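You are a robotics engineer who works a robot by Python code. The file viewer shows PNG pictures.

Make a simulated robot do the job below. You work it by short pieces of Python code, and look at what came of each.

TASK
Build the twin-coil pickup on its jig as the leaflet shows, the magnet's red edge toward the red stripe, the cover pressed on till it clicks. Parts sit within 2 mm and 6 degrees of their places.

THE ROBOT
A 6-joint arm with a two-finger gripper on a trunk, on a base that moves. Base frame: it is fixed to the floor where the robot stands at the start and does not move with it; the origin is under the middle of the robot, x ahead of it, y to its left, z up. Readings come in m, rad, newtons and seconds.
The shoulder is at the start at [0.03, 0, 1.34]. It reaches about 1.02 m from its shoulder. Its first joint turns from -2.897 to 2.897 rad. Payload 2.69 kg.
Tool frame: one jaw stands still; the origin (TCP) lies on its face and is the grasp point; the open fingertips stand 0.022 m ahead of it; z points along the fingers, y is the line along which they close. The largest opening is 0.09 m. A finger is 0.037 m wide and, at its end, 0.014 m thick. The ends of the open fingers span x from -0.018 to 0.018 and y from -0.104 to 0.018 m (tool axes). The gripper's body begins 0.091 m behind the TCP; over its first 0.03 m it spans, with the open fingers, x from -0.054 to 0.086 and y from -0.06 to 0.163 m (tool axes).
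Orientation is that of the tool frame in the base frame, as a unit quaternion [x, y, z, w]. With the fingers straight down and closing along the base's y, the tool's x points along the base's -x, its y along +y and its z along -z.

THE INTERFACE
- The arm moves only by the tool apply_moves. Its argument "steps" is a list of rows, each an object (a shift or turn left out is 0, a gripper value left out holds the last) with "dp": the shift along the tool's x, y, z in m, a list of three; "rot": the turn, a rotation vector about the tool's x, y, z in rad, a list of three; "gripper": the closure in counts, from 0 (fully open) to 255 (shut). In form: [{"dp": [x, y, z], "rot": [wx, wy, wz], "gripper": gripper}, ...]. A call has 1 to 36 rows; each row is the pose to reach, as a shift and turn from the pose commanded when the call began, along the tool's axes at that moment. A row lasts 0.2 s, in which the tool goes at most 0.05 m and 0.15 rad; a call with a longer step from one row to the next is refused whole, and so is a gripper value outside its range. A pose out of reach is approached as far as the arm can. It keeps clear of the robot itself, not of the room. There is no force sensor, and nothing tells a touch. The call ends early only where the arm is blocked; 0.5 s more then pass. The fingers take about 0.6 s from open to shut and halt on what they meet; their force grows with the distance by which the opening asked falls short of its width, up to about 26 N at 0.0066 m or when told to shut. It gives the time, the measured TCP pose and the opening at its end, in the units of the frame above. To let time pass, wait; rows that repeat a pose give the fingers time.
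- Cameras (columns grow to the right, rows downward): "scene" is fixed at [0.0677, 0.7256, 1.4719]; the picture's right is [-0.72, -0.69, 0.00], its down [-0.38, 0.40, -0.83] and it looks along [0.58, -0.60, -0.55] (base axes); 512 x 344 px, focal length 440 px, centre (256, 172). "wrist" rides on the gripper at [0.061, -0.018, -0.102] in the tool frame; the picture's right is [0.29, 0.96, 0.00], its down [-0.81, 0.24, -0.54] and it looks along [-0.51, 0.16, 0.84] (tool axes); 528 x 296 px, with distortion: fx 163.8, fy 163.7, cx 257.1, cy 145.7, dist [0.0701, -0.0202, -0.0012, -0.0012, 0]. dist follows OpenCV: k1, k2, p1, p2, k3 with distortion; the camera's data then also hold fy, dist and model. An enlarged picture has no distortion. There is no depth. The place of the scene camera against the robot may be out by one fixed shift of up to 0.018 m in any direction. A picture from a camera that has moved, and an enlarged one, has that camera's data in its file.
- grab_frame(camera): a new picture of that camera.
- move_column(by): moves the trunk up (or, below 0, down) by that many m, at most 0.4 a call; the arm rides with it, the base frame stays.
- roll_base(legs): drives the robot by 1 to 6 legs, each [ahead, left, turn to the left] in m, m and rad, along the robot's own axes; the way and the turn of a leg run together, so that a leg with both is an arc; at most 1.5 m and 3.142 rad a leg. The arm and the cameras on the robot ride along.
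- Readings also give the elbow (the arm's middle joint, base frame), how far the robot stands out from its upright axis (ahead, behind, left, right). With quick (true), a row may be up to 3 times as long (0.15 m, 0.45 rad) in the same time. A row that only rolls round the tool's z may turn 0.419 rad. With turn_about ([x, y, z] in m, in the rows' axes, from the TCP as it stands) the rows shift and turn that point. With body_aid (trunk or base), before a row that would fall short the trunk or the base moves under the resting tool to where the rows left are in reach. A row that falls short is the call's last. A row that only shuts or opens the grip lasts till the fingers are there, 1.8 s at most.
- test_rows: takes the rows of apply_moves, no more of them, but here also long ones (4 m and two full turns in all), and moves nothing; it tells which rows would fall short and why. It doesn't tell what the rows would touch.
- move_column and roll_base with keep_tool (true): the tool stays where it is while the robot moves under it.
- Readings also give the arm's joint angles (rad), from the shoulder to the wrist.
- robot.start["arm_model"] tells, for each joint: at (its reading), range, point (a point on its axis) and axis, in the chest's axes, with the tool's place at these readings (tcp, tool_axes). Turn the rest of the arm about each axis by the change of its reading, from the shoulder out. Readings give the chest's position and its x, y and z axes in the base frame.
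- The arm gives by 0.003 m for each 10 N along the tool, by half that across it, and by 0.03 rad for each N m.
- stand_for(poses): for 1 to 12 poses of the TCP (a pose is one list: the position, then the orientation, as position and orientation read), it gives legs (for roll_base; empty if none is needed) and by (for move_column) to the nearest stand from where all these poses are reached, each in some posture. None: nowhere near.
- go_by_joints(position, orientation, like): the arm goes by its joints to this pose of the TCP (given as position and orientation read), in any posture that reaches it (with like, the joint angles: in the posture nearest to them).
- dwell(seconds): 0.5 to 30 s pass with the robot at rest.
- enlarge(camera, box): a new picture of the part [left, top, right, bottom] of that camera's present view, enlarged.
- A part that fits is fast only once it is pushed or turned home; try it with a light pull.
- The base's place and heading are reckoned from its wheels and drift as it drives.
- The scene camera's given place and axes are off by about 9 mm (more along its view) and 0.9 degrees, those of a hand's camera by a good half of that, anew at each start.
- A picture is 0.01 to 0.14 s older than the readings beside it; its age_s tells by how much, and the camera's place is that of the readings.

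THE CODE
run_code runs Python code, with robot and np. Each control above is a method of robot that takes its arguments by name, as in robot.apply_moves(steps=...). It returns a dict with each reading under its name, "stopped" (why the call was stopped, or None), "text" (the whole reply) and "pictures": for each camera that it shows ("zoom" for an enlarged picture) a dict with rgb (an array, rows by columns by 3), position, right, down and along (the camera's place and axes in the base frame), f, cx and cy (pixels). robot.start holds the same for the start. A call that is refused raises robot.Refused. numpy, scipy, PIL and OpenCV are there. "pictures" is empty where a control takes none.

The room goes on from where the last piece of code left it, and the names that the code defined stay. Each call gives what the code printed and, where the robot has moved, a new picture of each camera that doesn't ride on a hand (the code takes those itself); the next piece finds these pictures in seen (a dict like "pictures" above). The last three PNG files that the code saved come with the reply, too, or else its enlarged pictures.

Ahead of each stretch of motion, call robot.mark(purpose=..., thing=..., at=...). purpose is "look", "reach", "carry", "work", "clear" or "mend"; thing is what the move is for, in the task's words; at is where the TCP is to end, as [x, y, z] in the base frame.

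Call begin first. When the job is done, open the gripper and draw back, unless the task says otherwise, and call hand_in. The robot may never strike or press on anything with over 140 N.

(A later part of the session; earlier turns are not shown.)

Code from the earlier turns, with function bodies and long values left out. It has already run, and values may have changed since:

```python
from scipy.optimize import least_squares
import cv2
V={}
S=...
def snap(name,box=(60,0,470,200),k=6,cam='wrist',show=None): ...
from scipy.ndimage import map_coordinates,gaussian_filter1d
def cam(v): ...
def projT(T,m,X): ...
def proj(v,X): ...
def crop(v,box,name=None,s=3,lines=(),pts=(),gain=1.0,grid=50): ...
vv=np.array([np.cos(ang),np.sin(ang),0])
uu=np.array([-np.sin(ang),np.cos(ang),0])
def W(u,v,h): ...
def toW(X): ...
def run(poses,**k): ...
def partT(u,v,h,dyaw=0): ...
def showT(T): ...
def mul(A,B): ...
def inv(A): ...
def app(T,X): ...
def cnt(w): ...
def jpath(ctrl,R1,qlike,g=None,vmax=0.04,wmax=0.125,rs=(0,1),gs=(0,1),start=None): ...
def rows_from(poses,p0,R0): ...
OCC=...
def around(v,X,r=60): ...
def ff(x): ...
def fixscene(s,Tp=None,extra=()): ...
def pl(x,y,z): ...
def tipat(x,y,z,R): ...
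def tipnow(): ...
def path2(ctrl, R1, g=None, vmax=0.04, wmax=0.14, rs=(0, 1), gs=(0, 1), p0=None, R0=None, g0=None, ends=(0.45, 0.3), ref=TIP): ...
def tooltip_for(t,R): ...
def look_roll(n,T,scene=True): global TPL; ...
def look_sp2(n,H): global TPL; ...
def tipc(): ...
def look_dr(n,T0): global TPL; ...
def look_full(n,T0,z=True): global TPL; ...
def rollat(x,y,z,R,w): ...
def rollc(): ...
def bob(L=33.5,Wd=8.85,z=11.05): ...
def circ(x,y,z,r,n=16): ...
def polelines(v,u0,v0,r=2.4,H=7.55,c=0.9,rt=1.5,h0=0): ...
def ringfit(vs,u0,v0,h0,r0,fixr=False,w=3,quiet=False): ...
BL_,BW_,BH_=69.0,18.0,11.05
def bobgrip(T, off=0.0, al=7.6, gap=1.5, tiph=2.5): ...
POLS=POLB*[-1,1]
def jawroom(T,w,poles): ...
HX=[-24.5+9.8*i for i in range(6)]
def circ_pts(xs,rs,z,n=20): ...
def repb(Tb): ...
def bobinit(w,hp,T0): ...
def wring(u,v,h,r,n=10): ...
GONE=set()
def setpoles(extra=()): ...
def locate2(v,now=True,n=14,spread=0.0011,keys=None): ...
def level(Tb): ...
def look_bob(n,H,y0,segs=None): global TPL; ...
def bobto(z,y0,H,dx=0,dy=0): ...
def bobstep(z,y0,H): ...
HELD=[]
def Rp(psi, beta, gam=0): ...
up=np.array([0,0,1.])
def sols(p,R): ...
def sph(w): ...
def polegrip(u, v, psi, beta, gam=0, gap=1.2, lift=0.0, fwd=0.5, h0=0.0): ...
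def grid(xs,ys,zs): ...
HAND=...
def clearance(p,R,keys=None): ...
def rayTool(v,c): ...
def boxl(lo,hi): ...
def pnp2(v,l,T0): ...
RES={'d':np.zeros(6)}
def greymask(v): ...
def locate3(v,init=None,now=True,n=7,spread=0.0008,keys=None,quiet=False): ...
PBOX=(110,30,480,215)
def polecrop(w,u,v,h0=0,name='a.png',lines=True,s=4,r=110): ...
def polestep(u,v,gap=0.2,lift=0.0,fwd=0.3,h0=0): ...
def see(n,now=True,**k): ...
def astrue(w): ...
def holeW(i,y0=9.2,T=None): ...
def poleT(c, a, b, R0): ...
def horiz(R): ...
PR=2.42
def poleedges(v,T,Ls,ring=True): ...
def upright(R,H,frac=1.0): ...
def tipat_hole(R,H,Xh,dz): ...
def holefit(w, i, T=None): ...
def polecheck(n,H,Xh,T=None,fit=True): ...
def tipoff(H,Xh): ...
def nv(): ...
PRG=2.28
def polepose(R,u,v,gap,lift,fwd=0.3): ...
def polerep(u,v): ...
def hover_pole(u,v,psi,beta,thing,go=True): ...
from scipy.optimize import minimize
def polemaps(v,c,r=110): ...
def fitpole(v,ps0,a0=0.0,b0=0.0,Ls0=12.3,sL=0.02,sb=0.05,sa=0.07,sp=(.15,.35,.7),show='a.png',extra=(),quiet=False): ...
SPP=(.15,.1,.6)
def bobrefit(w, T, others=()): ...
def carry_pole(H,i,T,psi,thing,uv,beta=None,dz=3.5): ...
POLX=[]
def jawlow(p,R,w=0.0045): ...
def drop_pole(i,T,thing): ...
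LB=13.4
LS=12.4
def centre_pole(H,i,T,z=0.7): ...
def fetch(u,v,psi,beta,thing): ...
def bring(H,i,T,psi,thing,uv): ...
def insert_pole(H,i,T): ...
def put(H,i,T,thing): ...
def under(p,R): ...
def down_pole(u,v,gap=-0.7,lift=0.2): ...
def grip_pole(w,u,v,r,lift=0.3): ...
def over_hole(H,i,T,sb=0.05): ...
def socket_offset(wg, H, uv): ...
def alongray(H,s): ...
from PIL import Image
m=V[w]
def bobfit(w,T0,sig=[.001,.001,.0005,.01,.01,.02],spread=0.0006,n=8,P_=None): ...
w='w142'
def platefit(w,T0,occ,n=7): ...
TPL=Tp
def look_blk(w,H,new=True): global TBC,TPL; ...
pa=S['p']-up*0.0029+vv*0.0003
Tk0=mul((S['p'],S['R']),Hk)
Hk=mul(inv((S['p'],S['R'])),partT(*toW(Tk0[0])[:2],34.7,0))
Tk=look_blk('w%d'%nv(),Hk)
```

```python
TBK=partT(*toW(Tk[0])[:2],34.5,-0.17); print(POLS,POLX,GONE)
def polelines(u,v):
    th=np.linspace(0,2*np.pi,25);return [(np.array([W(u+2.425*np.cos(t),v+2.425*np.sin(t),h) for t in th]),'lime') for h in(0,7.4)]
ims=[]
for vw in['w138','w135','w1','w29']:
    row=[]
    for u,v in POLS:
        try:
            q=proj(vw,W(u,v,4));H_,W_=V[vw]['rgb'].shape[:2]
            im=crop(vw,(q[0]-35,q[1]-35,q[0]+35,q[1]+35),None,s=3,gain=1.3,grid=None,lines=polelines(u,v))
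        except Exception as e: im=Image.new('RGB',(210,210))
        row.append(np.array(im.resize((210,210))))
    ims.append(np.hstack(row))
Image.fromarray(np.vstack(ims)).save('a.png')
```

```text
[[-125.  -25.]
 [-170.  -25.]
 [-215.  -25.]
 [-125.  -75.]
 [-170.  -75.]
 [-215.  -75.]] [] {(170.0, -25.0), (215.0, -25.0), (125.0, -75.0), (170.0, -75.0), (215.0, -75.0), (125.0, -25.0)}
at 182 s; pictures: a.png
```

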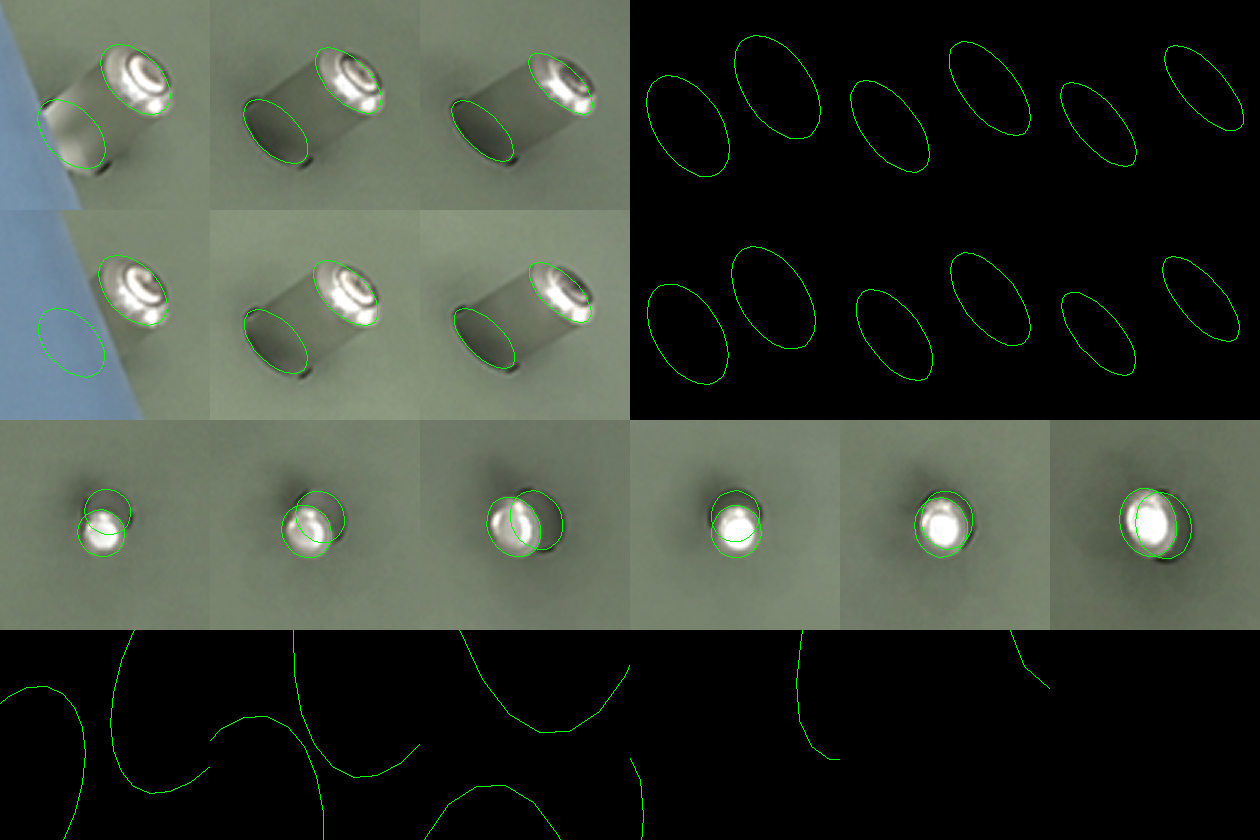

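```python
def polelines(w,u,v,r=2.28,ht=8.3,ch=0.9,rt=1.5,h0=0):
    th=np.linspace(0,2*np.pi,25);ring=lambda r_,h:(np.array([W(u+r_*np.cos(t),v+r_*np.sin(t),h) for t in th]),'lime')
    c=toW(cam(w)[0]);d=np.array([u-c[0],v-c[1]]);n=np.array([-d[1],d[0]])/np.linalg.norm(d)*r
    return [ring(r,h0),ring(r,ht-ch),ring(rt,ht)]+[(np.array([W(u+s*n[0],v+s*n[1],h) for h in(h0,ht-ch)]),'lime') for s in(1,-1)]
POLX[:]=[tuple(map(float,x)) for x in POLS];setpoles(POLX)
def wallgap(p,R):
    X=toW(app((p,R),np.vstack(list(HAND.values()))));return round(float(np.min(np.where((X[:,0]<-300)|(X[:,1]>-140),np.maximum(X[:,0]+300,-140-X[:,1]),np.hypot(X[:,0]+300,X[:,1]+140)))),1)
for u,v in POLS:
    for psi in(-15,-22,-26):
        R1=Rp(psi,80 if v<-50 else 74,0);p=polepose(R1,u,v,-0.5,0)
        print(u,v,psi,[s for s in sols(p,R1) if s[0][4]>0],'wall',wallgap(p,R1),{k:x for k,x in under(p,R1).items() if k in('boxmax','boxseen','mov')})
print({k:(np.round(P.min(0)*1e3),np.round(P.max(0)*1e3)) for k,P in HAND.items()})
```

```text
-125.0 -25.0 -15 [([-0.33, 1.48, 2.0, -2.85, 1.61, 0.1], 0.01)] wall 36.1 {'boxmax': (2.3, [-81.0, -116.0]), 'boxseen': (8.6, [-89.0, -116.0]), 'mov': (15.9, [-61.0, -38.0])}
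-125.0 -25.0 -22 [([-0.41, 1.47, 1.97, -2.66, 1.56, 0.15], 0.2)] wall 54.2 {'boxmax': (2.3, [-70.0, -110.0]), 'boxseen': (8.6, [-79.0, -111.0]), 'mov': (15.9, [-60.0, -30.0])}
-125.0 -25.0 -26 [([-0.45, 1.47, 1.95, -2.55, 1.52, 0.16], 0.31), ([2.69, 2.96, 1.95, 2.23, 0.78, -2.2], -0.9)] wall 66.1 {'boxmax': (2.3, [-65.0, -106.0]), 'boxseen': (8.6, [-73.0, -108.0]), 'mov': (15.9, [-60.0, -25.0])}
-170.0 -25.0 -15 [([-0.19, 1.48, 1.99, -2.99, 1.62, 0.05], -0.12)] wall 1.4 {'boxmax': (2.3, [-126.0, -116.0]), 'boxseen': (8.6, [-134.0, -116.0]), 'mov': (6.9, [-106.0, -38.0])}
-170.0 -25.0 -22 [([-0.27, 1.47, 1.98, -2.79, 1.58, 0.11], 0.07)] wall 18.5 {'boxmax': (2.3, [-115.0, -110.0]), 'boxseen': (8.6, [-124.0, -111.0]), 'mov': (6.9, [-105.0, -30.0])}
-170.0 -25.0 -26 [([-0.32, 1.47, 1.96, -2.68, 1.55, 0.14], 0.18)] wall 30.2 {'boxmax': (-6.7, [-110.0, -106.0]), 'boxseen': (8.6, [-118.0, -108.0]), 'mov': (6.9, [-105.0, -25.0])}
-215.0 -25.0 -15 [([-0.05, 1.48, 1.98, -3.12, 1.6, 0.01], -0.25)] wall 1.4 {'boxmax': (2.3, [-171.0, -116.0]), 'boxseen': (8.6, [-179.0, -116.0]), 'mov': (6.9, [-151.0, -38.0])}
-215.0 -25.0 -22 [([-0.14, 1.47, 1.97, -2.92, 1.58, 0.07], -0.06)] wall 17.4 {'boxmax': (2.3, [-160.0, -110.0]), 'boxseen': (8.6, [-169.0, -111.0]), 'mov': (6.9, [-150.0, -30.0])}
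-215.0 -25.0 -26 [([-0.18, 1.47, 1.96, -2.81, 1.56, 0.1], 0.06)] wall 25.7 {'boxmax': (-6.7, [-155.0, -106.0]), 'boxseen': (8.6, [-163.0, -108.0]), 'mov': (6.9, [-150.0, -25.0])}
-125.0 -75.0 -15 [([-0.34, 1.59, 2.04, -2.82, 1.86, 0.15], 0.05)] wall 69.6 {'boxmax': (80.3, [-82.0, -164.0]), 'boxseen': (86.7, [-90.0, -165.0]), 'mov': (11.2, [-61.0, -87.0])}
-125.0 -75.0 -22 [([-0.44, 1.58, 2.02, -2.6, 1.79, 0.23], 0.22)] wall 91.7 {'boxmax': (80.3, [-71.0, -158.0]), 'boxseen': (86.7, [-79.0, -160.0]), 'mov': (11.2, [-60.0, -79.0])}
-125.0 -75.0 -26 [([-0.49, 1.57, 2.0, -2.49, 1.74, 0.26], 0.27)] wall 104.2 {'boxmax': (80.3, [-66.0, -154.0]), 'boxseen': (86.7, [-73.0, -156.0]), 'mov': (11.2, [-60.0, -75.0])}
-170.0 -75.0 -15 [([-0.17, 1.58, 2.04, -2.99, 1.87, 0.07], -0.13)] wall 58.4 {'boxmax': (80.3, [-127.0, -164.0]), 'boxseen': (86.7, [-135.0, -165.0]), 'mov': (2.2, [-106.0, -87.0])}
-170.0 -75.0 -22 [([-0.28, 1.58, 2.02, -2.76, 1.83, 0.17], 0.1)] wall 74.7 {'boxmax': (80.3, [-116.0, -158.0]), 'boxseen': (86.7, [-124.0, -160.0]), 'mov': (2.2, [-105.0, -79.0])}
-170.0 -75.0 -26 [([-0.33, 1.57, 2.01, -2.64, 1.79, 0.21], 0.22)] wall 84.4 {'boxmax': (80.3, [-111.0, -154.0]), 'boxseen': (86.7, [-118.0, -156.0]), 'mov': (2.2, [-105.0, -75.0])}
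-215.0 -75.0 -15 [([-0.01, 1.58, 2.02, 3.13, 1.85, -0.0], -0.26)] wall 43.0 {'boxmax': (80.3, [-172.0, -164.0]), 'boxseen': (86.7, [-180.0, -165.0]), 'mov': (2.2, [-151.0, -87.0])}
-215.0 -75.0 -22 [([-0.12, 1.57, 2.02, -2.93, 1.84, 0.1], -0.06)] wall 55.3 {'boxmax': (80.3, [-161.0, -158.0]), 'boxseen': (86.7, [-169.0, -160.0]), 'mov': (2.2, [-150.0, -79.0])}
-215.0 -75.0 -26 [([-0.17, 1.57, 2.01, -2.8, 1.81, 0.15], 0.06)] wall 59.5 {'boxmax': (80.3, [-156.0, -154.0]), 'boxseen': (86.7, [-163.0, -156.0]), 'mov': (2.2, [-150.0, -75.0])}
{'fix': (array([-18.,   0., -80.]), array([18., 16., 25.])), 'mov': (array([-20., -60., -80.]), array([20., -8., 15.])), 'body': (array([ -54.,  -62., -120.]), array([ 30.,  30., -80.])), 'white': (array([ -40.,  100., -160.]), array([ 40., 163., -87.])), 'cam': (array([  50.,  -35., -117.]), array([ 86.,   0., -87.])), 'wrist': (array([ -55.,  -55., -300.]), array([  55.,   55., -130.]))}
at 182 s; pictures: none, as the robot has not moved
```

```python
R1=Rp(-20,80,0);ph=polepose(R1,-125,-75,2.6,13.0)
p0=S['p'].copy()
pre=[(p0+up*0.010+uu*0.001,S['R'],None)]
q0=np.array(S['r']['joint angles'])
ps=pre+jpath([p0+up*0.12,ph+up*0.15+uu*0.09+vv*0.03,ph+up*0.07,ph],R1,[-0.41,1.58,0,2.02,-2.66,1.8,0.2],g=228,rs=(0.07,0.82),gs=(0.15,0.8),start=(pre[0][0],S['R'],q0,S['g']))
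for p,R,g in ps: print(np.round(toW(p)),g and int(g),clearance(p,R),wallgap(p,R))
print(robot.test_rows(steps=rows_from(ps,S['p'],S['R']))['text'])
```

```text
[34. 14. 70.] None {'fix': -1, 'mov': 0, 'body': 94, 'white': 158, 'cam': 141, 'wrist': 180} 240.2
[34. 14. 84.] 39 {'fix': 12, 'mov': 14, 'body': 107, 'white': 172, 'cam': 154, 'wrist': 194} 239.4
[32. 12. 97.] 39 {'fix': 24, 'mov': 28, 'body': 122, 'white': 182, 'cam': 168, 'wrist': 208} 242.7
[ 30.  11. 105.] 39 {'fix': 33, 'mov': 40, 'body': 135, 'white': 185, 'cam': 180, 'wrist': 219} 252.6
[ 28.   9. 113.] 39 {'fix': 39, 'mov': 52, 'body': 147, 'white': 186, 'cam': 191, 'wrist': 228} 262.0
[ 26.   7. 120.] 44 {'fix': 45, 'mov': 60, 'body': 159, 'white': 182, 'cam': 166, 'wrist': 210} 261.3
[ 22.   4. 127.] 52 {'fix': 51, 'mov': 69, 'body': 170, 'white': 176, 'cam': 176, 'wrist': 222} 258.0
[ 18.   1. 133.] 60 {'fix': 55, 'mov': 69, 'body': 179, 'white': 170, 'cam': 185, 'wrist': 227} 254.9
[ 14.  -2. 138.] 67 {'fix': 59, 'mov': 74, 'body': 188, 'white': 162, 'cam': 193, 'wrist': 223} 252.1
[  9.  -6. 143.] 74 {'fix': 63, 'mov': 78, 'body': 185, 'white': 154, 'cam': 200, 'wrist': 217} 249.7
[  4.  -9. 146.] 81 {'fix': 65, 'mov': 80, 'body': 181, 'white': 144, 'cam': 204, 'wrist': 210} 247.6
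[ -2. -13. 149.] 88 {'fix': 67, 'mov': 82, 'body': 175, 'white': 155, 'cam': 207, 'wrist': 201} 246.0
[ -7. -17. 150.] 95 {'fix': 68, 'mov': 84, 'body': 168, 'white': 145, 'cam': 209, 'wrist': 190} 245.0
[-13. -21. 151.] 102 {'fix': 75, 'mov': 84, 'body': 160, 'white': 140, 'cam': 208, 'wrist': 179} 244.5
[-19. -25. 151.] 108 {'fix': 76, 'mov': 84, 'body': 151, 'white': 132, 'cam': 229, 'wrist': 167} 244.5
[-25. -29. 151.] 115 {'fix': 76, 'mov': 83, 'body': 142, 'white': 144, 'cam': 226, 'wrist': 155} 244.9
[-30. -32. 150.] 121 {'fix': 75, 'mov': 82, 'body': 133, 'white': 136, 'cam': 222, 'wrist': 143} 239.0
[-36. -36. 148.] 128 {'fix': 105, 'mov': 80, 'body': 123, 'white': 1000, 'cam': 217, 'wrist': 132} 231.9
[-42. -39. 146.] 135 {'fix': 105, 'mov': 86, 'body': 114, 'white': 996, 'cam': 212, 'wrist': 141} 225.3
[-47. -42. 144.] 141 {'fix': 104, 'mov': 82, 'body': 105, 'white': 994, 'cam': 206, 'wrist': 138} 219.0
[-53. -46. 141.] 148 {'fix': 103, 'mov': 78, 'body': 97, 'white': 993, 'cam': 200, 'wrist': 124} 213.1
[-59. -49. 138.] 156 {'fix': 101, 'mov': 73, 'body': 95, 'white': 994, 'cam': 193, 'wrist': 109} 207.5
[-65. -53. 134.] 164 {'fix': 99, 'mov': 69, 'body': 86, 'white': 996, 'cam': 187, 'wrist': 96} 202.0
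[-72. -56. 129.] 172 {'fix': 95, 'mov': 60, 'body': 77, 'white': 998, 'cam': 180, 'wrist': 83} 196.5
[-79. -60. 123.] 182 {'fix': 90, 'mov': 51, 'body': 88, 'white': 998, 'cam': 171, 'wrist': 92} 178.7
[-88. -64. 115.] 194 {'fix': 82, 'mov': 41, 'body': 80, 'white': 994, 'cam': 162, 'wrist': 191} 154.5
[-97. -68. 105.] 207 {'fix': 72, 'mov': 67, 'body': 91, 'white': 987, 'cam': 173, 'wrist': 965} 127.7
[-106.  -73.   93.] 222 {'fix': 60, 'mov': 56, 'body': 82, 'white': 972, 'cam': 163, 'wrist': 957} 101.0
[-117.  -77.   73.] 228 {'fix': 40, 'mov': 39, 'body': 125, 'white': 948, 'cam': 181, 'wrist': 941} 84.2
[-126.  -81.   46.] 228 {'fix': 12, 'mov': 12, 'body': 98, 'white': 921, 'cam': 1010, 'wrist': 914} 84.5
[-127.  -81.   32.] 228 {'fix': 0, 'mov': 0, 'body': 84, 'white': 908, 'cam': 996, 'wrist': 900} 84.7
every row is in reach
at 182 s; pictures: scene
```

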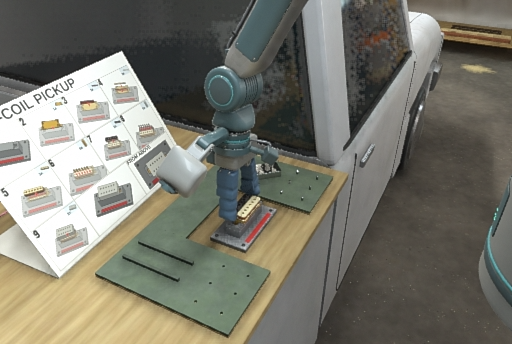

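```python
robot.mark(purpose='reach',thing='steel pole',at=[float(x) for x in polepose(R1,-125,-75,-0.3,0.3)])
r=run(ps);print(r['joint angles'])
RES['d']=np.array([0.5,-5.0,-0.5,0,-2,0])*1e-3;w=see(nv(),n=16,spread=0.002)
polerep(-125,-75);polecrop(w,-125,-75,s=3,r=130)
m=V[w];crop(w,(0,0,m['rgb'].shape[1],m['rgb'].shape[0]),'b.png',s=0.5,gain=1.2,grid=None,pts=m['mp'][::5])
```

```text
t 188.8 rows 31 tip [-134.83  -60.8    28.59] yaw 266.47 read-aim mm [4.3 0.7 4.4] deg [ 0.34 -0.27  0.08] w 0.0098 g 228 stopped None
[-0.403, 1.534, 0.0, 2.068, -2.67, 1.815, 0.213]
Traceback (most recent call last):
  File "code228", line 3, in <module>
    RES['d']=np.array([0.5,-5.0,-0.5,0,-2,0])*1e-3;w=see(nv(),n=16,spread=0.002)
                                                     ~~~^^^^^^^^^^^^^^^^^^^^^^^^
TypeError: see() got multiple values for argument 'n'
at 189 s; pictures: scene
```

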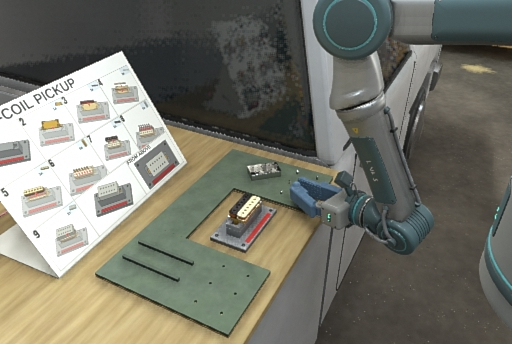

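```python
w='w%d'%nv();snap(w,PBOX);locate3(w,n=16,spread=0.002)
polerep(-125,-75);polecrop(w,-125,-75,s=3,r=130)
m=V[w];crop(w,(0,0,m['rgb'].shape[1],m['rgb'].shape[0]),'b.png',s=0.5,gain=1.2,grid=None,pts=m['mp'][::5])
```

```text
{'n': 859, 'inl': 816, 'med': 0.11, 'sd': array([0.05, 0.04, 0.04, 0.17, 0.22, 0.12])} vs reading [ 0.3 -3.4 -1.5  1.8 -2.   0.5]
w149 tip [-133.31  -60.81   28.59] yaw 266.41 true-aim uvh [ 1.52 -0.01  0.01] deg [-0.37  0.24 -0.06]
pole: {'gap': 1.03, 'fwd': 0.8, 'lift': 13.0, 'roll': 22.15, 'X': [-23.64, -2.81, 9.64]}
at 189 s; pictures: a.png, b.png
```

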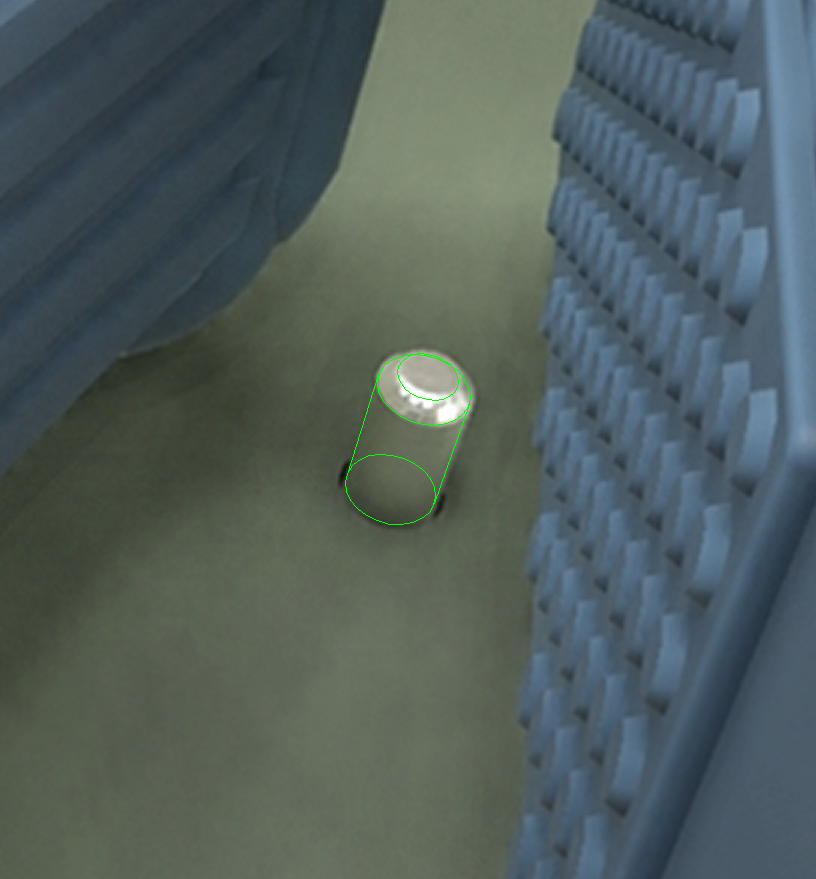

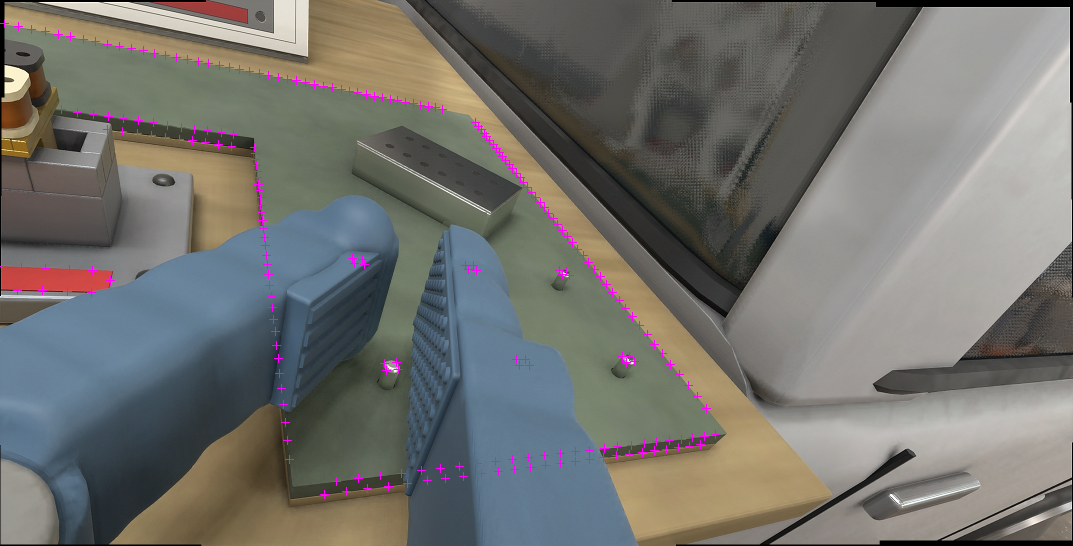

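```python
w,r=down_pole(-125,-75,gap=-0.5,lift=0.3)
assert abs(r['gap'])<1.8 and abs(r['fwd'])<2.2 and r['lift']<2.4
HP=grip_pole(w,-125,-75,r,lift=0.4);print(HP[0]*1e3,S['w'])
```

```text
t 189.8 rows 3 tip [-131.97  -59.79   15.89] yaw 266.41 read-aim mm [ 6.2 -2.8  5.2] deg [0.   0.09 0.14] w 0.0098 g 228 stopped None
w150 tip [-133.16  -59.05   17.19] yaw 266.41 true-aim uvh [-1.19  0.74  1.3 ] deg [ 0.06 -0.02 -0.01]
pole: {'gap': 0.36, 'fwd': -0.79, 'lift': 1.6, 'roll': 10.75, 'X': [-12.68, -2.14, 6.15]}
t 190.7 rows 2 tip [-132.33  -59.81   15.99] yaw 266.41 read-aim mm [ 4.7 -1.7  4.5] deg [-0.13  0.04  0.  ] w 0.005 g 248 stopped None
w151 tip [-132.79  -59.24   16.39] yaw 266.38 true-aim uvh [-0.45  0.57  0.4 ] deg [ 0.1  -0.05 -0.02]
pole: {'gap': 0.08, 'fwd': -0.49, 'lift': 0.8, 'roll': 9.95, 'X': [-11.86, -1.86, 6.32]}
pole: shoulder [-12.04  -1.49   6.44] lean side 3.7 fore -3.9 Ls 7.25 scores [np.float64(42.2), np.float64(42.2), np.float64(42.1), np.float64(42.1)]
[-12.0405  -1.4859   6.4401] 0.005
at 191 s; pictures: scene, a.png, b.png
```

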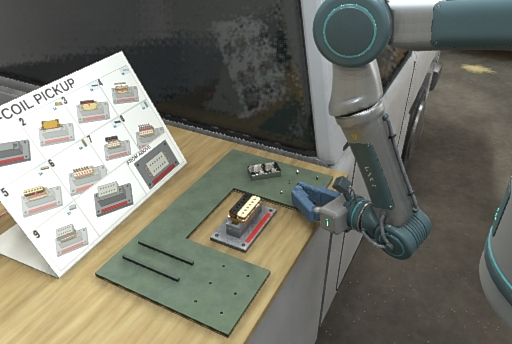

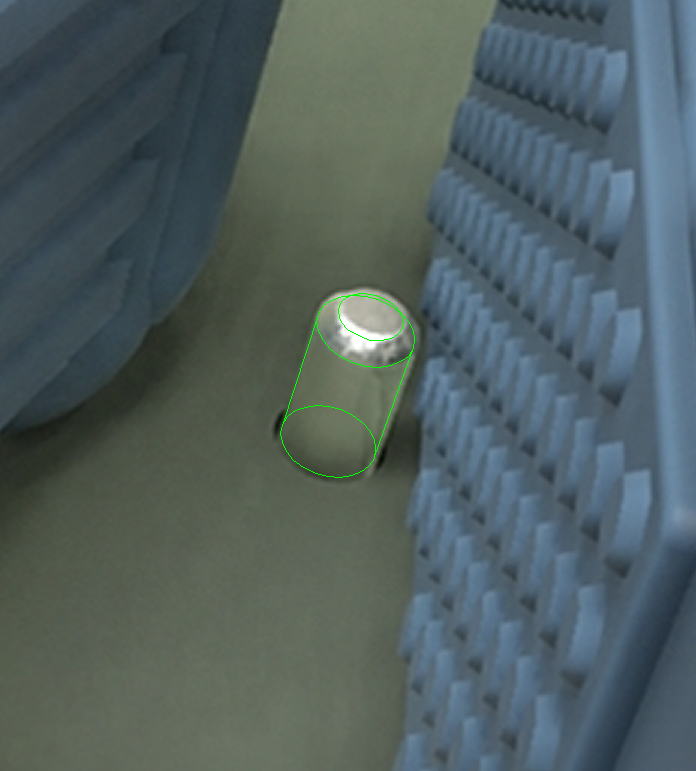

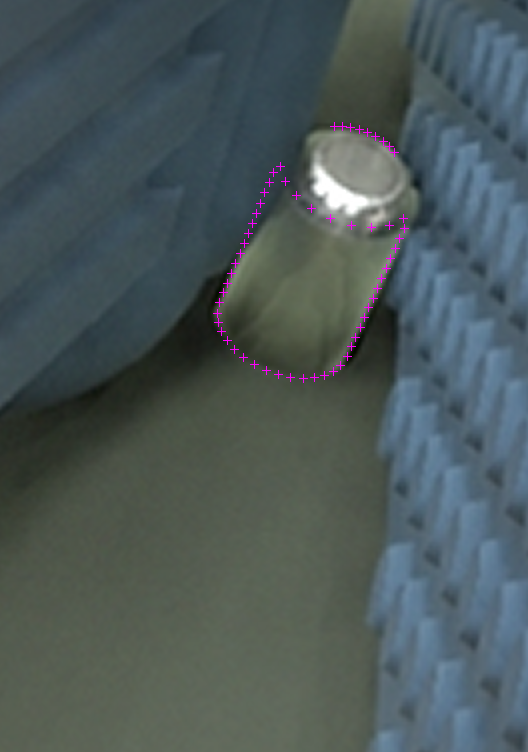

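```python
HP,TBK=carry_pole(HP,0,TBK,-18,'steel pole',(-125,-75),dz=4.2);print(tipoff(HP,holeW(0,T=TBK)))
```

```text
min clearances {'fix': 11, 'mov': 9, 'body': 24, 'white': 64, 'cam': 127, 'wrist': 47} end {'fix': 8, 'mov': 6, 'body': 21, 'white': 61, 'cam': 124, 'wrist': 44}
every row is in reach
t 192.9 rows 9 tip [-30.73  24.59  73.1 ] yaw 268.38 read-aim mm [ 2.1 -0.6  4. ] deg [-0.22 -0.2   0.29] w 0.005 g 248 stopped None
w152 tip [-29.5   23.14  72.84] yaw 268.32 true-aim uvh [ 1.23 -1.45 -0.26] deg [-0.18 -0.4  -0.04]
pole: shoulder [-11.95  -1.25   6.69] lean side 0.1 fore 2.8 Ls 12.40 scores [np.float64(51.3), np.float64(51.3), np.float64(51.3), np.float64(51.2)]
bobbin moved [ 0.2   0.27 -0.  ]
tip - hole [ 0.33 -0.84  3.94] lean [ 0.8 -2.6] w 0.005
[ 0.3309 -0.8433  3.9368]
at 193 s; pictures: scene, a.png
```

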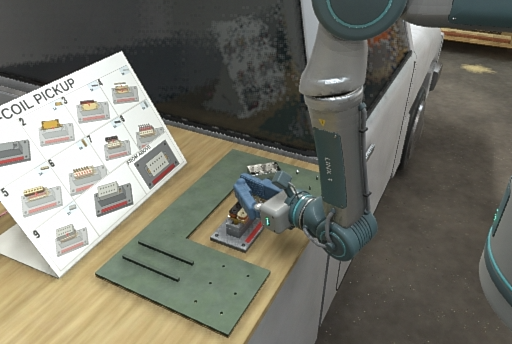

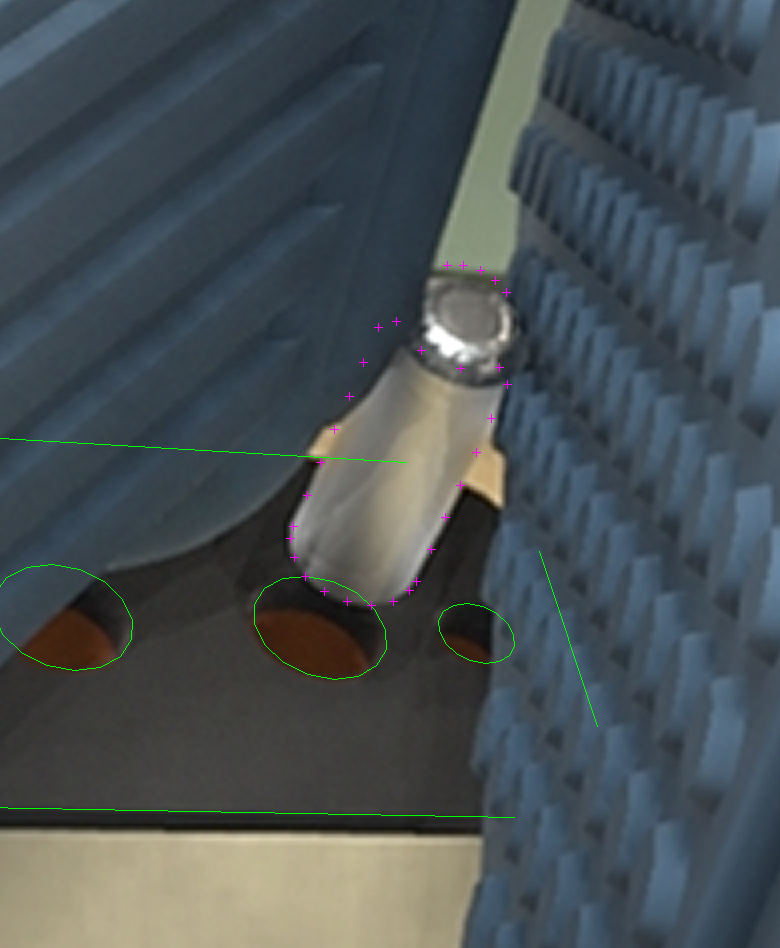

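```python
Tp=mul((S['p'],S['R']),HP);bx=around('w152',app(Tp,np.array([[0,0,0],[0,0,-0.0125]])),32)
ims=[np.array(crop(v_,bx,None,s=6,gain=1.5,grid=10)) for v_ in('w151','w152')]
Image.fromarray(np.hstack(ims)).save('a.png'); print(bx); print(LS,LB,PRG)
```

```text
(np.float64(755.8155172691402), np.float64(650.5088761575036), np.float64(846.113413795802), np.float64(773.8068586737135))
12.4 13.4 2.28
at 193 s; pictures: a.png
```

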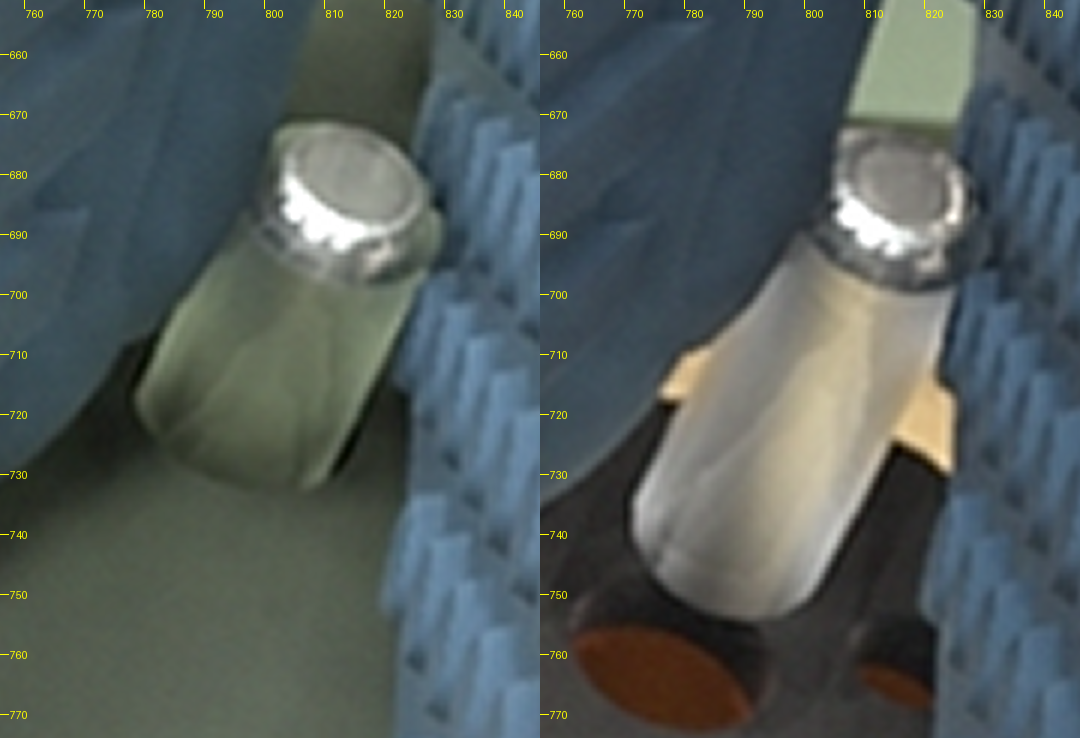

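```python
def polepts(v,H0,near,top,bot,left,right,Ls=12.4,sp=(.3,.2,.4),show='a.png'):
    Tt=(V[v]['p'],V[v]['R']);Hz=horiz(Tt[1]);c0=app(Tt,np.r_[H0[0][0],-0.0013,H0[0][2]])
    def curves(T):
        o=app(inv(T),cam(v)[0])*1e3;a0=np.arctan2(o[1],o[0]);d=np.arccos(PR/np.hypot(o[0],o[1]));A=np.linspace(-1.7,1.7,60);z=np.linspace(-Ls,0,40)
        ring=lambda r,a,h:np.c_[r*np.cos(a),r*np.sin(a),np.full(len(a),h)]
        L=[ring(PR,a0+A,0),ring(1.55,a0+np.pi+A,0.95),ring(PR,a0+A,-Ls)]+[np.c_[np.full(40,PR*np.cos(a0+s*d)),np.full(40,PR*np.sin(a0+s*d)),z] for s in(1,-1)]
        Q=[proj(v,app(T,l*1e-3)) for l in L]
        if Q[3][20,0]>Q[4][20,0]: Q[3],Q[4]=Q[4],Q[3]
        return Q
    def dist(q,c):
        i=np.clip(np.linalg.norm(q-c,axis=1).argmin(),1,len(q)-2);t=q[i+1]-q[i-1];t/=np.linalg.norm(t);e=c-q[i];return e[0]*t[1]-e[1]*t[0]
    mk=lambda x:poleT(c0+Hz@x[:3]*1e-3,x[3],x[4],Hz)
    def f(x):
        Q=curves(mk(x));return np.r_[[dist(q,np.array(c,float))/0.5 for q,cs in zip(Q,(near,top,bot,left,right)) for c in cs],x[:3]/sp,x[3:]/0.15]
    r=least_squares(f,np.zeros(5),x_scale=[.1,.1,.1,.01,.01],diff_step=None);T=mk(r.x);H=mul(inv(Tt),T)
    print('shoulder',np.round(H[0]*1e3,2),'lean side %.1f fore %.1f'%tuple(np.degrees(r.x[3:])),'res',np.round(r.fun[:-5]*0.5,1))
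    crop(v,around(v,app(T,np.array([[0,0,0],[0,0,-0.0125]])),32),show,s=6,gain=1.5,grid=10,pts=poleedges(v,T,Ls)[0]);return H
H2=polepts('w152',HP,[(801,690.5),(806,695.5),(812,698.5),(819,699.5),(824,698.5)],[(817,673)],[(771.5,738),(775,747),(783,753),(790,754.5),(797,753),(802,749)],[(779,721),(783,712)],[(805,743),(815,724),(822,708)])
print(tipoff(H2,holeW(0,T=TBK)),tipoff(HP,holeW(0,T=TBK)),PR)
```

```text
shoulder [-12.27  -1.15   6.44] lean side 0.7 fore 5.5 res [ 0.4 -0.  -0.2 -0.2  0.   0.1  0.1 -0.  -0.2 -0.1  0.3  0.2 -0.6 -0.5  0.3 -0.1  0.8]
[ 0.2498 -0.4891  3.7035] [ 0.3309 -0.8433  3.9368] 2.42
at 193 s; pictures: a.png
```

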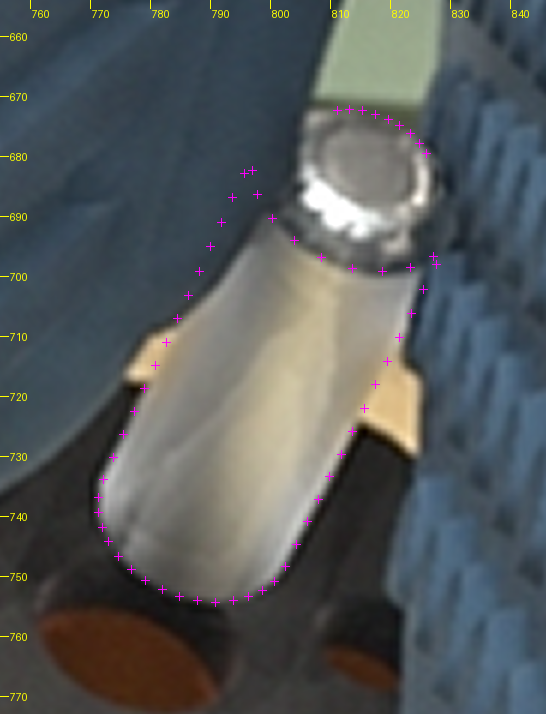

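```python
fitpole_brass=fitpole
def fitpole(v,ps0,a0=0.0,b0=0.0,Ls0=12.3,sL=0.02,sb=0.05,sa=0.07,sp=(.15,.35,.7),show='a.png',extra=(),quiet=False,pol=1):
    Tt=(V[v]['p'],V[v]['R']);Hz=horiz(Tt[1]);x0=np.r_[0,0,0,a0,b0,Ls0];sig=np.r_[sp,sa,sb,sL];c0=app(Tt,ps0)
    def mk(x): return poleT(c0+Hz@x[:3]*1e-3,x[3],x[4],Hz)
    l,t,gx,gy,okm=polemaps(v,proj(v,np.array([c0-up*0.006]))[0]);C=cam(v);wt=np.r_[np.ones(28),np.full(15,1.3),np.full(9,1.6 if pol else 0.0),np.full(9,0.6 if pol else 1.6)];ir=slice(43,52)
    def sc(z):
        x=x0+z*sig;P,D=poleedges(v,mk(x),x[5]);q=projT(C,V[v],P);d=projT(C,V[v],P+D*1e-4)-q;d/=np.linalg.norm(d,axis=1)[:,None];co=[q[:,1]-t-0.5,q[:,0]-l-0.5]
        G=np.array([-d[:,1]*map_coordinates(gx[...,k],co,order=1)+d[:,0]*map_coordinates(gy[...,k],co,order=1) for k in range(3)]);g=np.linalg.norm(G,axis=0);o=map_coordinates(okm,co,order=1)
        g[ir]=np.maximum(0,G[:,ir].sum(0)*np.sign(d[ir,0])/1.73)
        return -(wt*(o*np.tanh(g/0.9)+(1-o)*0.3)).sum()+0.25*(z**2).sum()
    rng=np.random.default_rng(0);Z=rng.normal(0,1,(900,6));Z[0]=0;f=[sc(z) for z in Z]
    rs=sorted([minimize(sc,Z[i],method='Powell',options=dict(xtol=0.02,ftol=1e-3,maxfev=500)) for i in np.argsort(f)[:4]],key=lambda r:r.fun)
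    x=x0+rs[0].x*sig;T=mk(x);x[:3]=app(inv(Tt),T[0])*1e3
    if not quiet: print('pole: shoulder',np.round(x[:3],2),'lean side %.1f fore %.1f'%tuple(np.degrees(x[3:5])),'Ls %.2f'%x[5],'scores',[round(-float(r.fun),1) for r in rs])
    if show: crop(v,around(v,app(T,np.array([[0,0,0],[0,0,-0.0125]])),32),show,s=6,gain=1.5,grid=10,pts=poleedges(v,T,x[5])[0],lines=extra)
    return x,T
x,T=fitpole('w152',np.r_[-11.9,-1.25,6.4]*1e-3,b0=0.04,Ls0=LS,sp=(.15,.1,.3),sb=0.06,show='a.png');H3=mul(inv((S['p'],S['R'])),T);print(tipoff(H3,holeW(0,T=TBK)))
x,T=fitpole('w151',np.r_[-11.86,-1.3,6.32]*1e-3,a0=0.05,Ls0=7.3,sL=0.1,sp=SPP,show='b.png',pol=0);print(SPP)
```

```text
pole: shoulder [-12.06  -1.28   6.07] lean side 0.4 fore 6.3 Ls 12.40 scores [46.1, 46.0, 46.0, 46.0]
[ 0.3695 -0.6308  3.9719]
pole: shoulder [-11.97  -1.47   6.08] lean side 3.8 fore -0.8 Ls 7.29 scores [37.5, 37.4, 37.4, 37.3]
(0.15, 0.1, 0.6)
at 193 s; pictures: a.png, b.png
```

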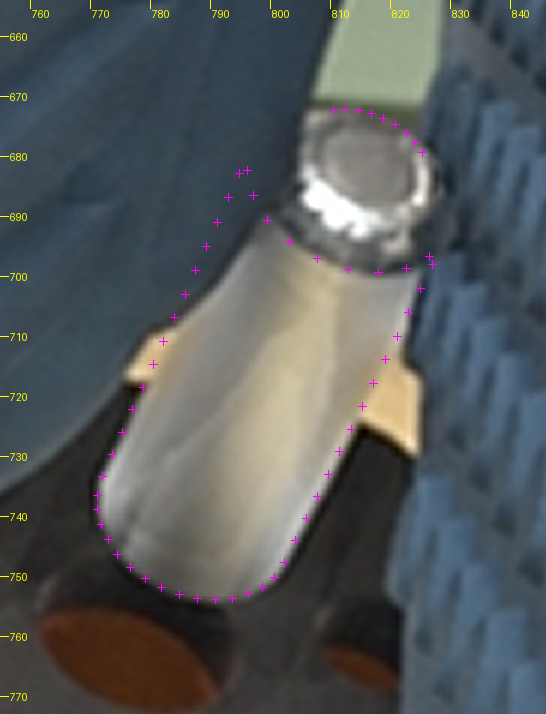

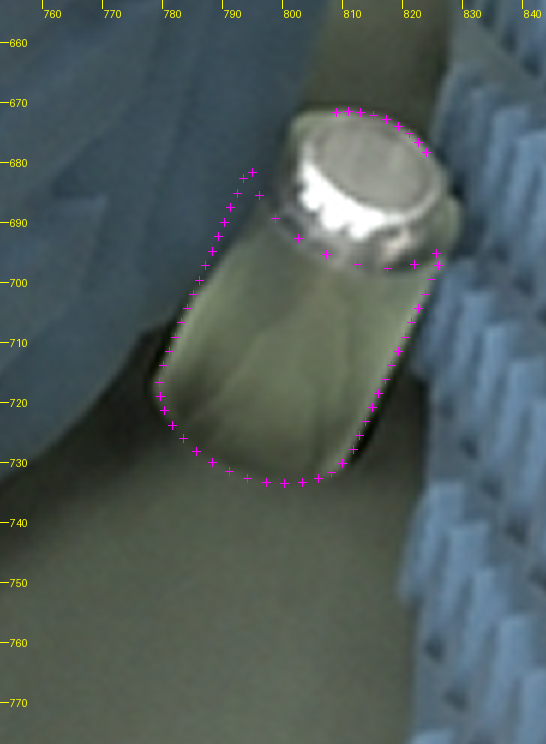

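```python
def grip_pole(w,u,v,r,lift=0.3):
    fix=abs(r['gap']+0.15)>0.5 or abs(r['fwd']-0.2)>0.75 or r['lift']>lift+0.55
    if fix:
        S['p'],S['R']=V[w]['p'].copy(),V[w]['R'].copy();R=S['R'];p=polepose(R,u,v,-0.25,lift,0.3);run([(p,R,None),(p,R,248)])
    else: run([(S['p'],S['R'],248)])
    w=see(nv(),quiet=True);r=polerep(u,v);ps0=r['X']*1e-3;ps0[1]=-0.0013
    x,Tp=fitpole(w,ps0,a0=(r['gap']+0.5)/10.5,Ls0=7.3,sL=0.1,sp=SPP,show='b.png',pol=0)
    Tp=poleT(Tp[0],x[3]*0.4,x[4]*0.7+np.radians(2.0),horiz(S['R']));return mul(inv((S['p'],S['R'])),Tp)
def centre_pole(H,i,T,z=0.7,frac=0.85):
    lean=np.degrees(np.arccos((S['R']@H[1][:,2])@up));R1=upright(S['R'],H,frac) if lean>2.5 else S['R']
    run([(tipat_hole(R1,H,holeW(i,T=T),z),R1,None)]);return over_hole(H,i,T)
HP=(0.5*(H2[0]+H3[0]),H3[1])
HP,TBK=centre_pole(HP,0,TBK,z=1.8);print(tipoff(HP,holeW(0,T=TBK)))
```

```text
t 193.6 rows 1 tip [-30.28  25.68  69.25] yaw 268.64 read-aim mm [ 4.9 -0.8  4.8] deg [ 0.28 -0.03  0.25] w 0.005 g 248 stopped None
w153 tip [-30.66  25.27  68.86] yaw 268.63 true-aim uvh [-0.38 -0.4  -0.39] deg [-0.19  0.11  0.01]
pole: shoulder [-12.21  -1.28   6.2 ] lean side 0.1 fore 1.5 Ls 12.40 scores [46.1, 46.1, 46.1, 46.1]
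bobbin moved [-0.01 -0.    0.  ]
tip - hole [-0.31 -0.28  1.33] lean [ 0.4 -1.4] w 0.005
[-0.3145 -0.281   1.3279]
at 194 s; pictures: scene, a.png
```

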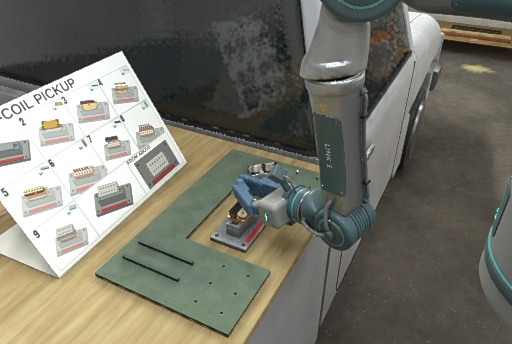

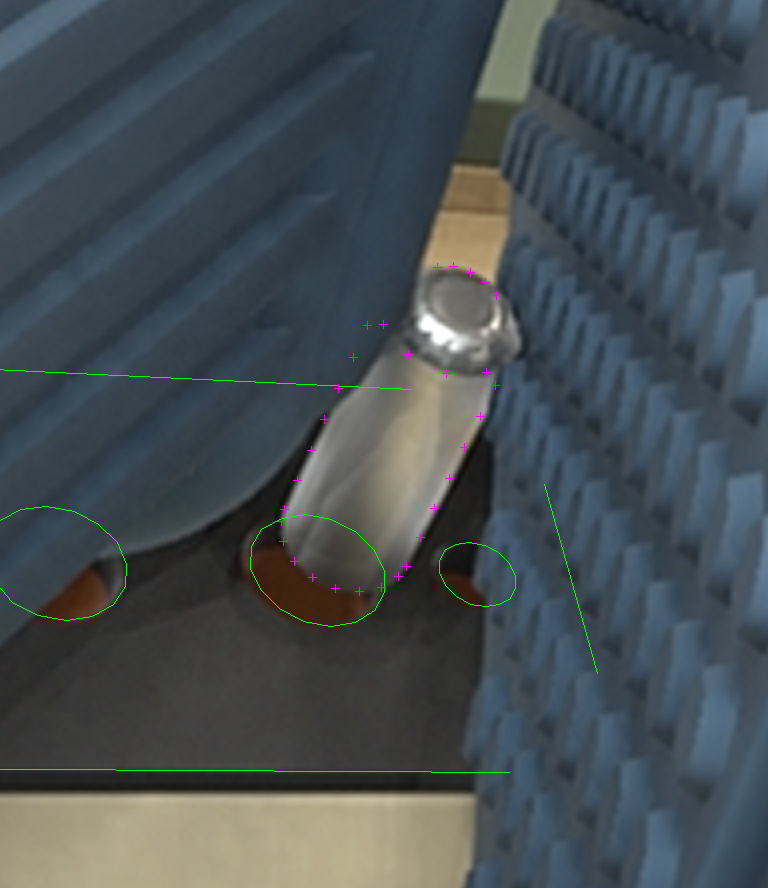

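```python
def bobrefit(w,T,others=(),quiet=False):
    # black bobbin: near rims of the empty holes, orange inside against grey outside
    m=V[w];a=cv2.GaussianBlur(m['rgb'].astype(np.float32),(0,0),0.8);ch=np.clip((a[...,0]-a[...,2])/(a[...,0]+a[...,2]+8),0,0.45);blue=cv2.dilate(((a[...,2]>1.2*a[...,0]+1)&(a[...,2]>a[...,1]*1.02)).astype(np.uint8),np.ones((7,7)))
    Tb=T;o=app(inv(Tb),cam(w)[0])*1e3;C=cam(w);Pi=[];Po=[];P0=[]
    for i,(x,r) in enumerate([(x,2.6) for x in HX]+[(30.75,1.55),(-30.75,1.55)]):
        if i in FULL: continue
        a0=np.arctan2(o[1],o[0]-x);A=a0+np.linspace(-1.35,1.35,24 if r>2 else 10)
        for L,rr in((Pi,r-0.22),(Po,r+0.22),(P0,r)): L+=list(np.c_[x+rr*np.cos(A),rr*np.sin(A),np.full(len(A),BH_)]*1e-3)
    Pi,Po,P0=[app(Tb,np.array(L)) for L in(Pi,Po,P0)];q=proj(w,P0);k=map_coordinates(blue,[q[:,1],q[:,0]],order=0)==0
    for Tp in others:
        a_,b=proj(w,app(Tp,np.array([[0,0,0],[0,0,-0.0125]])));t=np.clip((q-a_)@(b-a_)/((b-a_)@(b-a_)),0,1);k&=np.linalg.norm(q-a_-t[:,None]*(b-a_),axis=1)>19
    def val(P,d): q=projT(C,m,P[k]+(d[0]*uu+d[1]*vv)*1e-3);return map_coordinates(ch,[q[:,1]-0.5,q[:,0]-0.5],order=1)
    f=lambda d:-(val(Pi,d)-val(Po,d)).sum()+0.15*(d**2).sum()
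    G=np.array([(x,y) for x in np.arange(-1,1.01,.2) for y in np.arange(-1,1.01,.2)]);d=minimize(f,G[np.argmin([f(g) for g in G])],method='Nelder-Mead',options=dict(xatol=0.01,fatol=1e-3,initial_simplex=G[np.argmin([f(g) for g in G])]+np.array([[0,0],[.1,0],[0,.1]]))).x
    print('bobbin moved',np.round(d,2),'pts',int(k.sum()),'contrast %.2f'%(-f(d)/max(1,k.sum())))
    return (T[0]+(d[0]*uu+d[1]*vv)*1e-3,T[1]) if k.sum()>=10 else T
FULL=set();Tp=mul((S['p'],S['R']),HP)
T1=bobrefit('w152',TBK,[mul((V['w152']['p'],V['w152']['R']),HP)]);T2=bobrefit('w153',TBK,[Tp]);print(showT(TBK),showT(T2))
th=np.linspace(0,2*np.pi,30);hl=lambda T:[(app(T,np.c_[x+r*np.cos(th),r*np.sin(th),np.full(30,BH_)]*1e-3),'lime') for x,r in[(x,2.6) for x in HX]+[(30.75,1.55),(-30.75,1.55)]]
ims=[np.array(crop(v_,around(v_,np.array([holeW(0,T=T_)]),65),None,s=5,gain=2.6,grid=None,lines=hl(T_)).resize((650,650))) for v_,T_ in(('w152',T1),('w153',T2))]
Image.fromarray(np.hstack(ims)).save('a.png');print(tipoff(HP,holeW(0,T=T2)))
```

```text
bobbin moved [0.19 0.02] pts 45 contrast 0.26
bobbin moved [ 0.25 -0.06] pts 41 contrast 0.26
uvh [ 0.34  9.03 34.5 ] roll(+v side down) 0.00 pitch(+u end down) 0.00 yaw -0.21 uvh [ 0.59  8.96 34.5 ] roll(+v side down) 0.00 pitch(+u end down) 0.00 yaw -0.21
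[-0.5679 -0.2169  1.3279]
at 194 s; pictures: a.png
```

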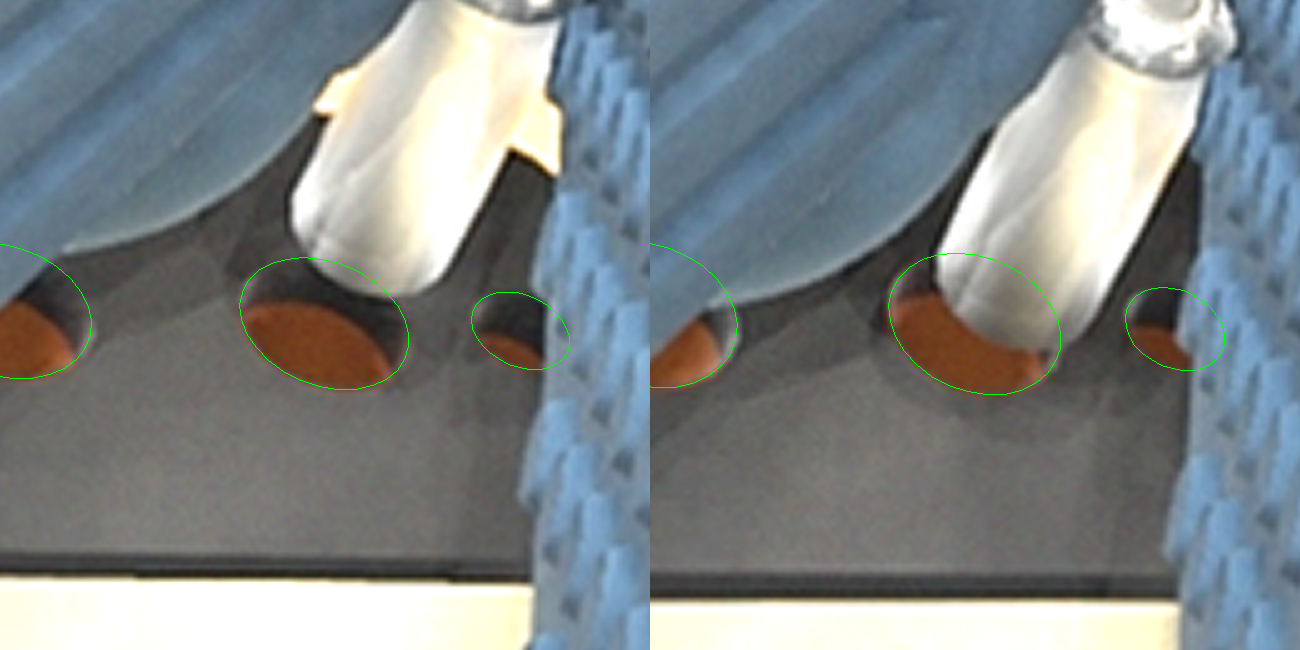

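```python
TBK=(0.35*TBK[0]+0.65*T2[0],TBK[1])
ok=put(HP,0,TBK,'steel pole');print(ok)
if ok: FULL.add(0)
```

```text
t 194.5 rows 2 tip [-30.18  25.51  63.73] yaw 268.63 read-aim mm [5.7 0.2 4.3] deg [0.11 0.12 0.25] w 0.005 g 248 stopped None
w154 tip [-29.92  27.18  63.73] yaw 268.71 true-aim uvh [ 0.26  1.67 -0.  ] deg [0.08 0.04 0.07]
depth asked 3.8 tip - hole [ 0.25  1.63 -3.77] w 0.005
pole: shoulder [-12.26  -1.26   6.19] lean side 0.3 fore -1.5 Ls 9.77 scores [36.3, 35.1, 35.1, 35.0]
slip -0.05
NOT RELEASED
False
at 195 s; pictures: scene, b.png
```

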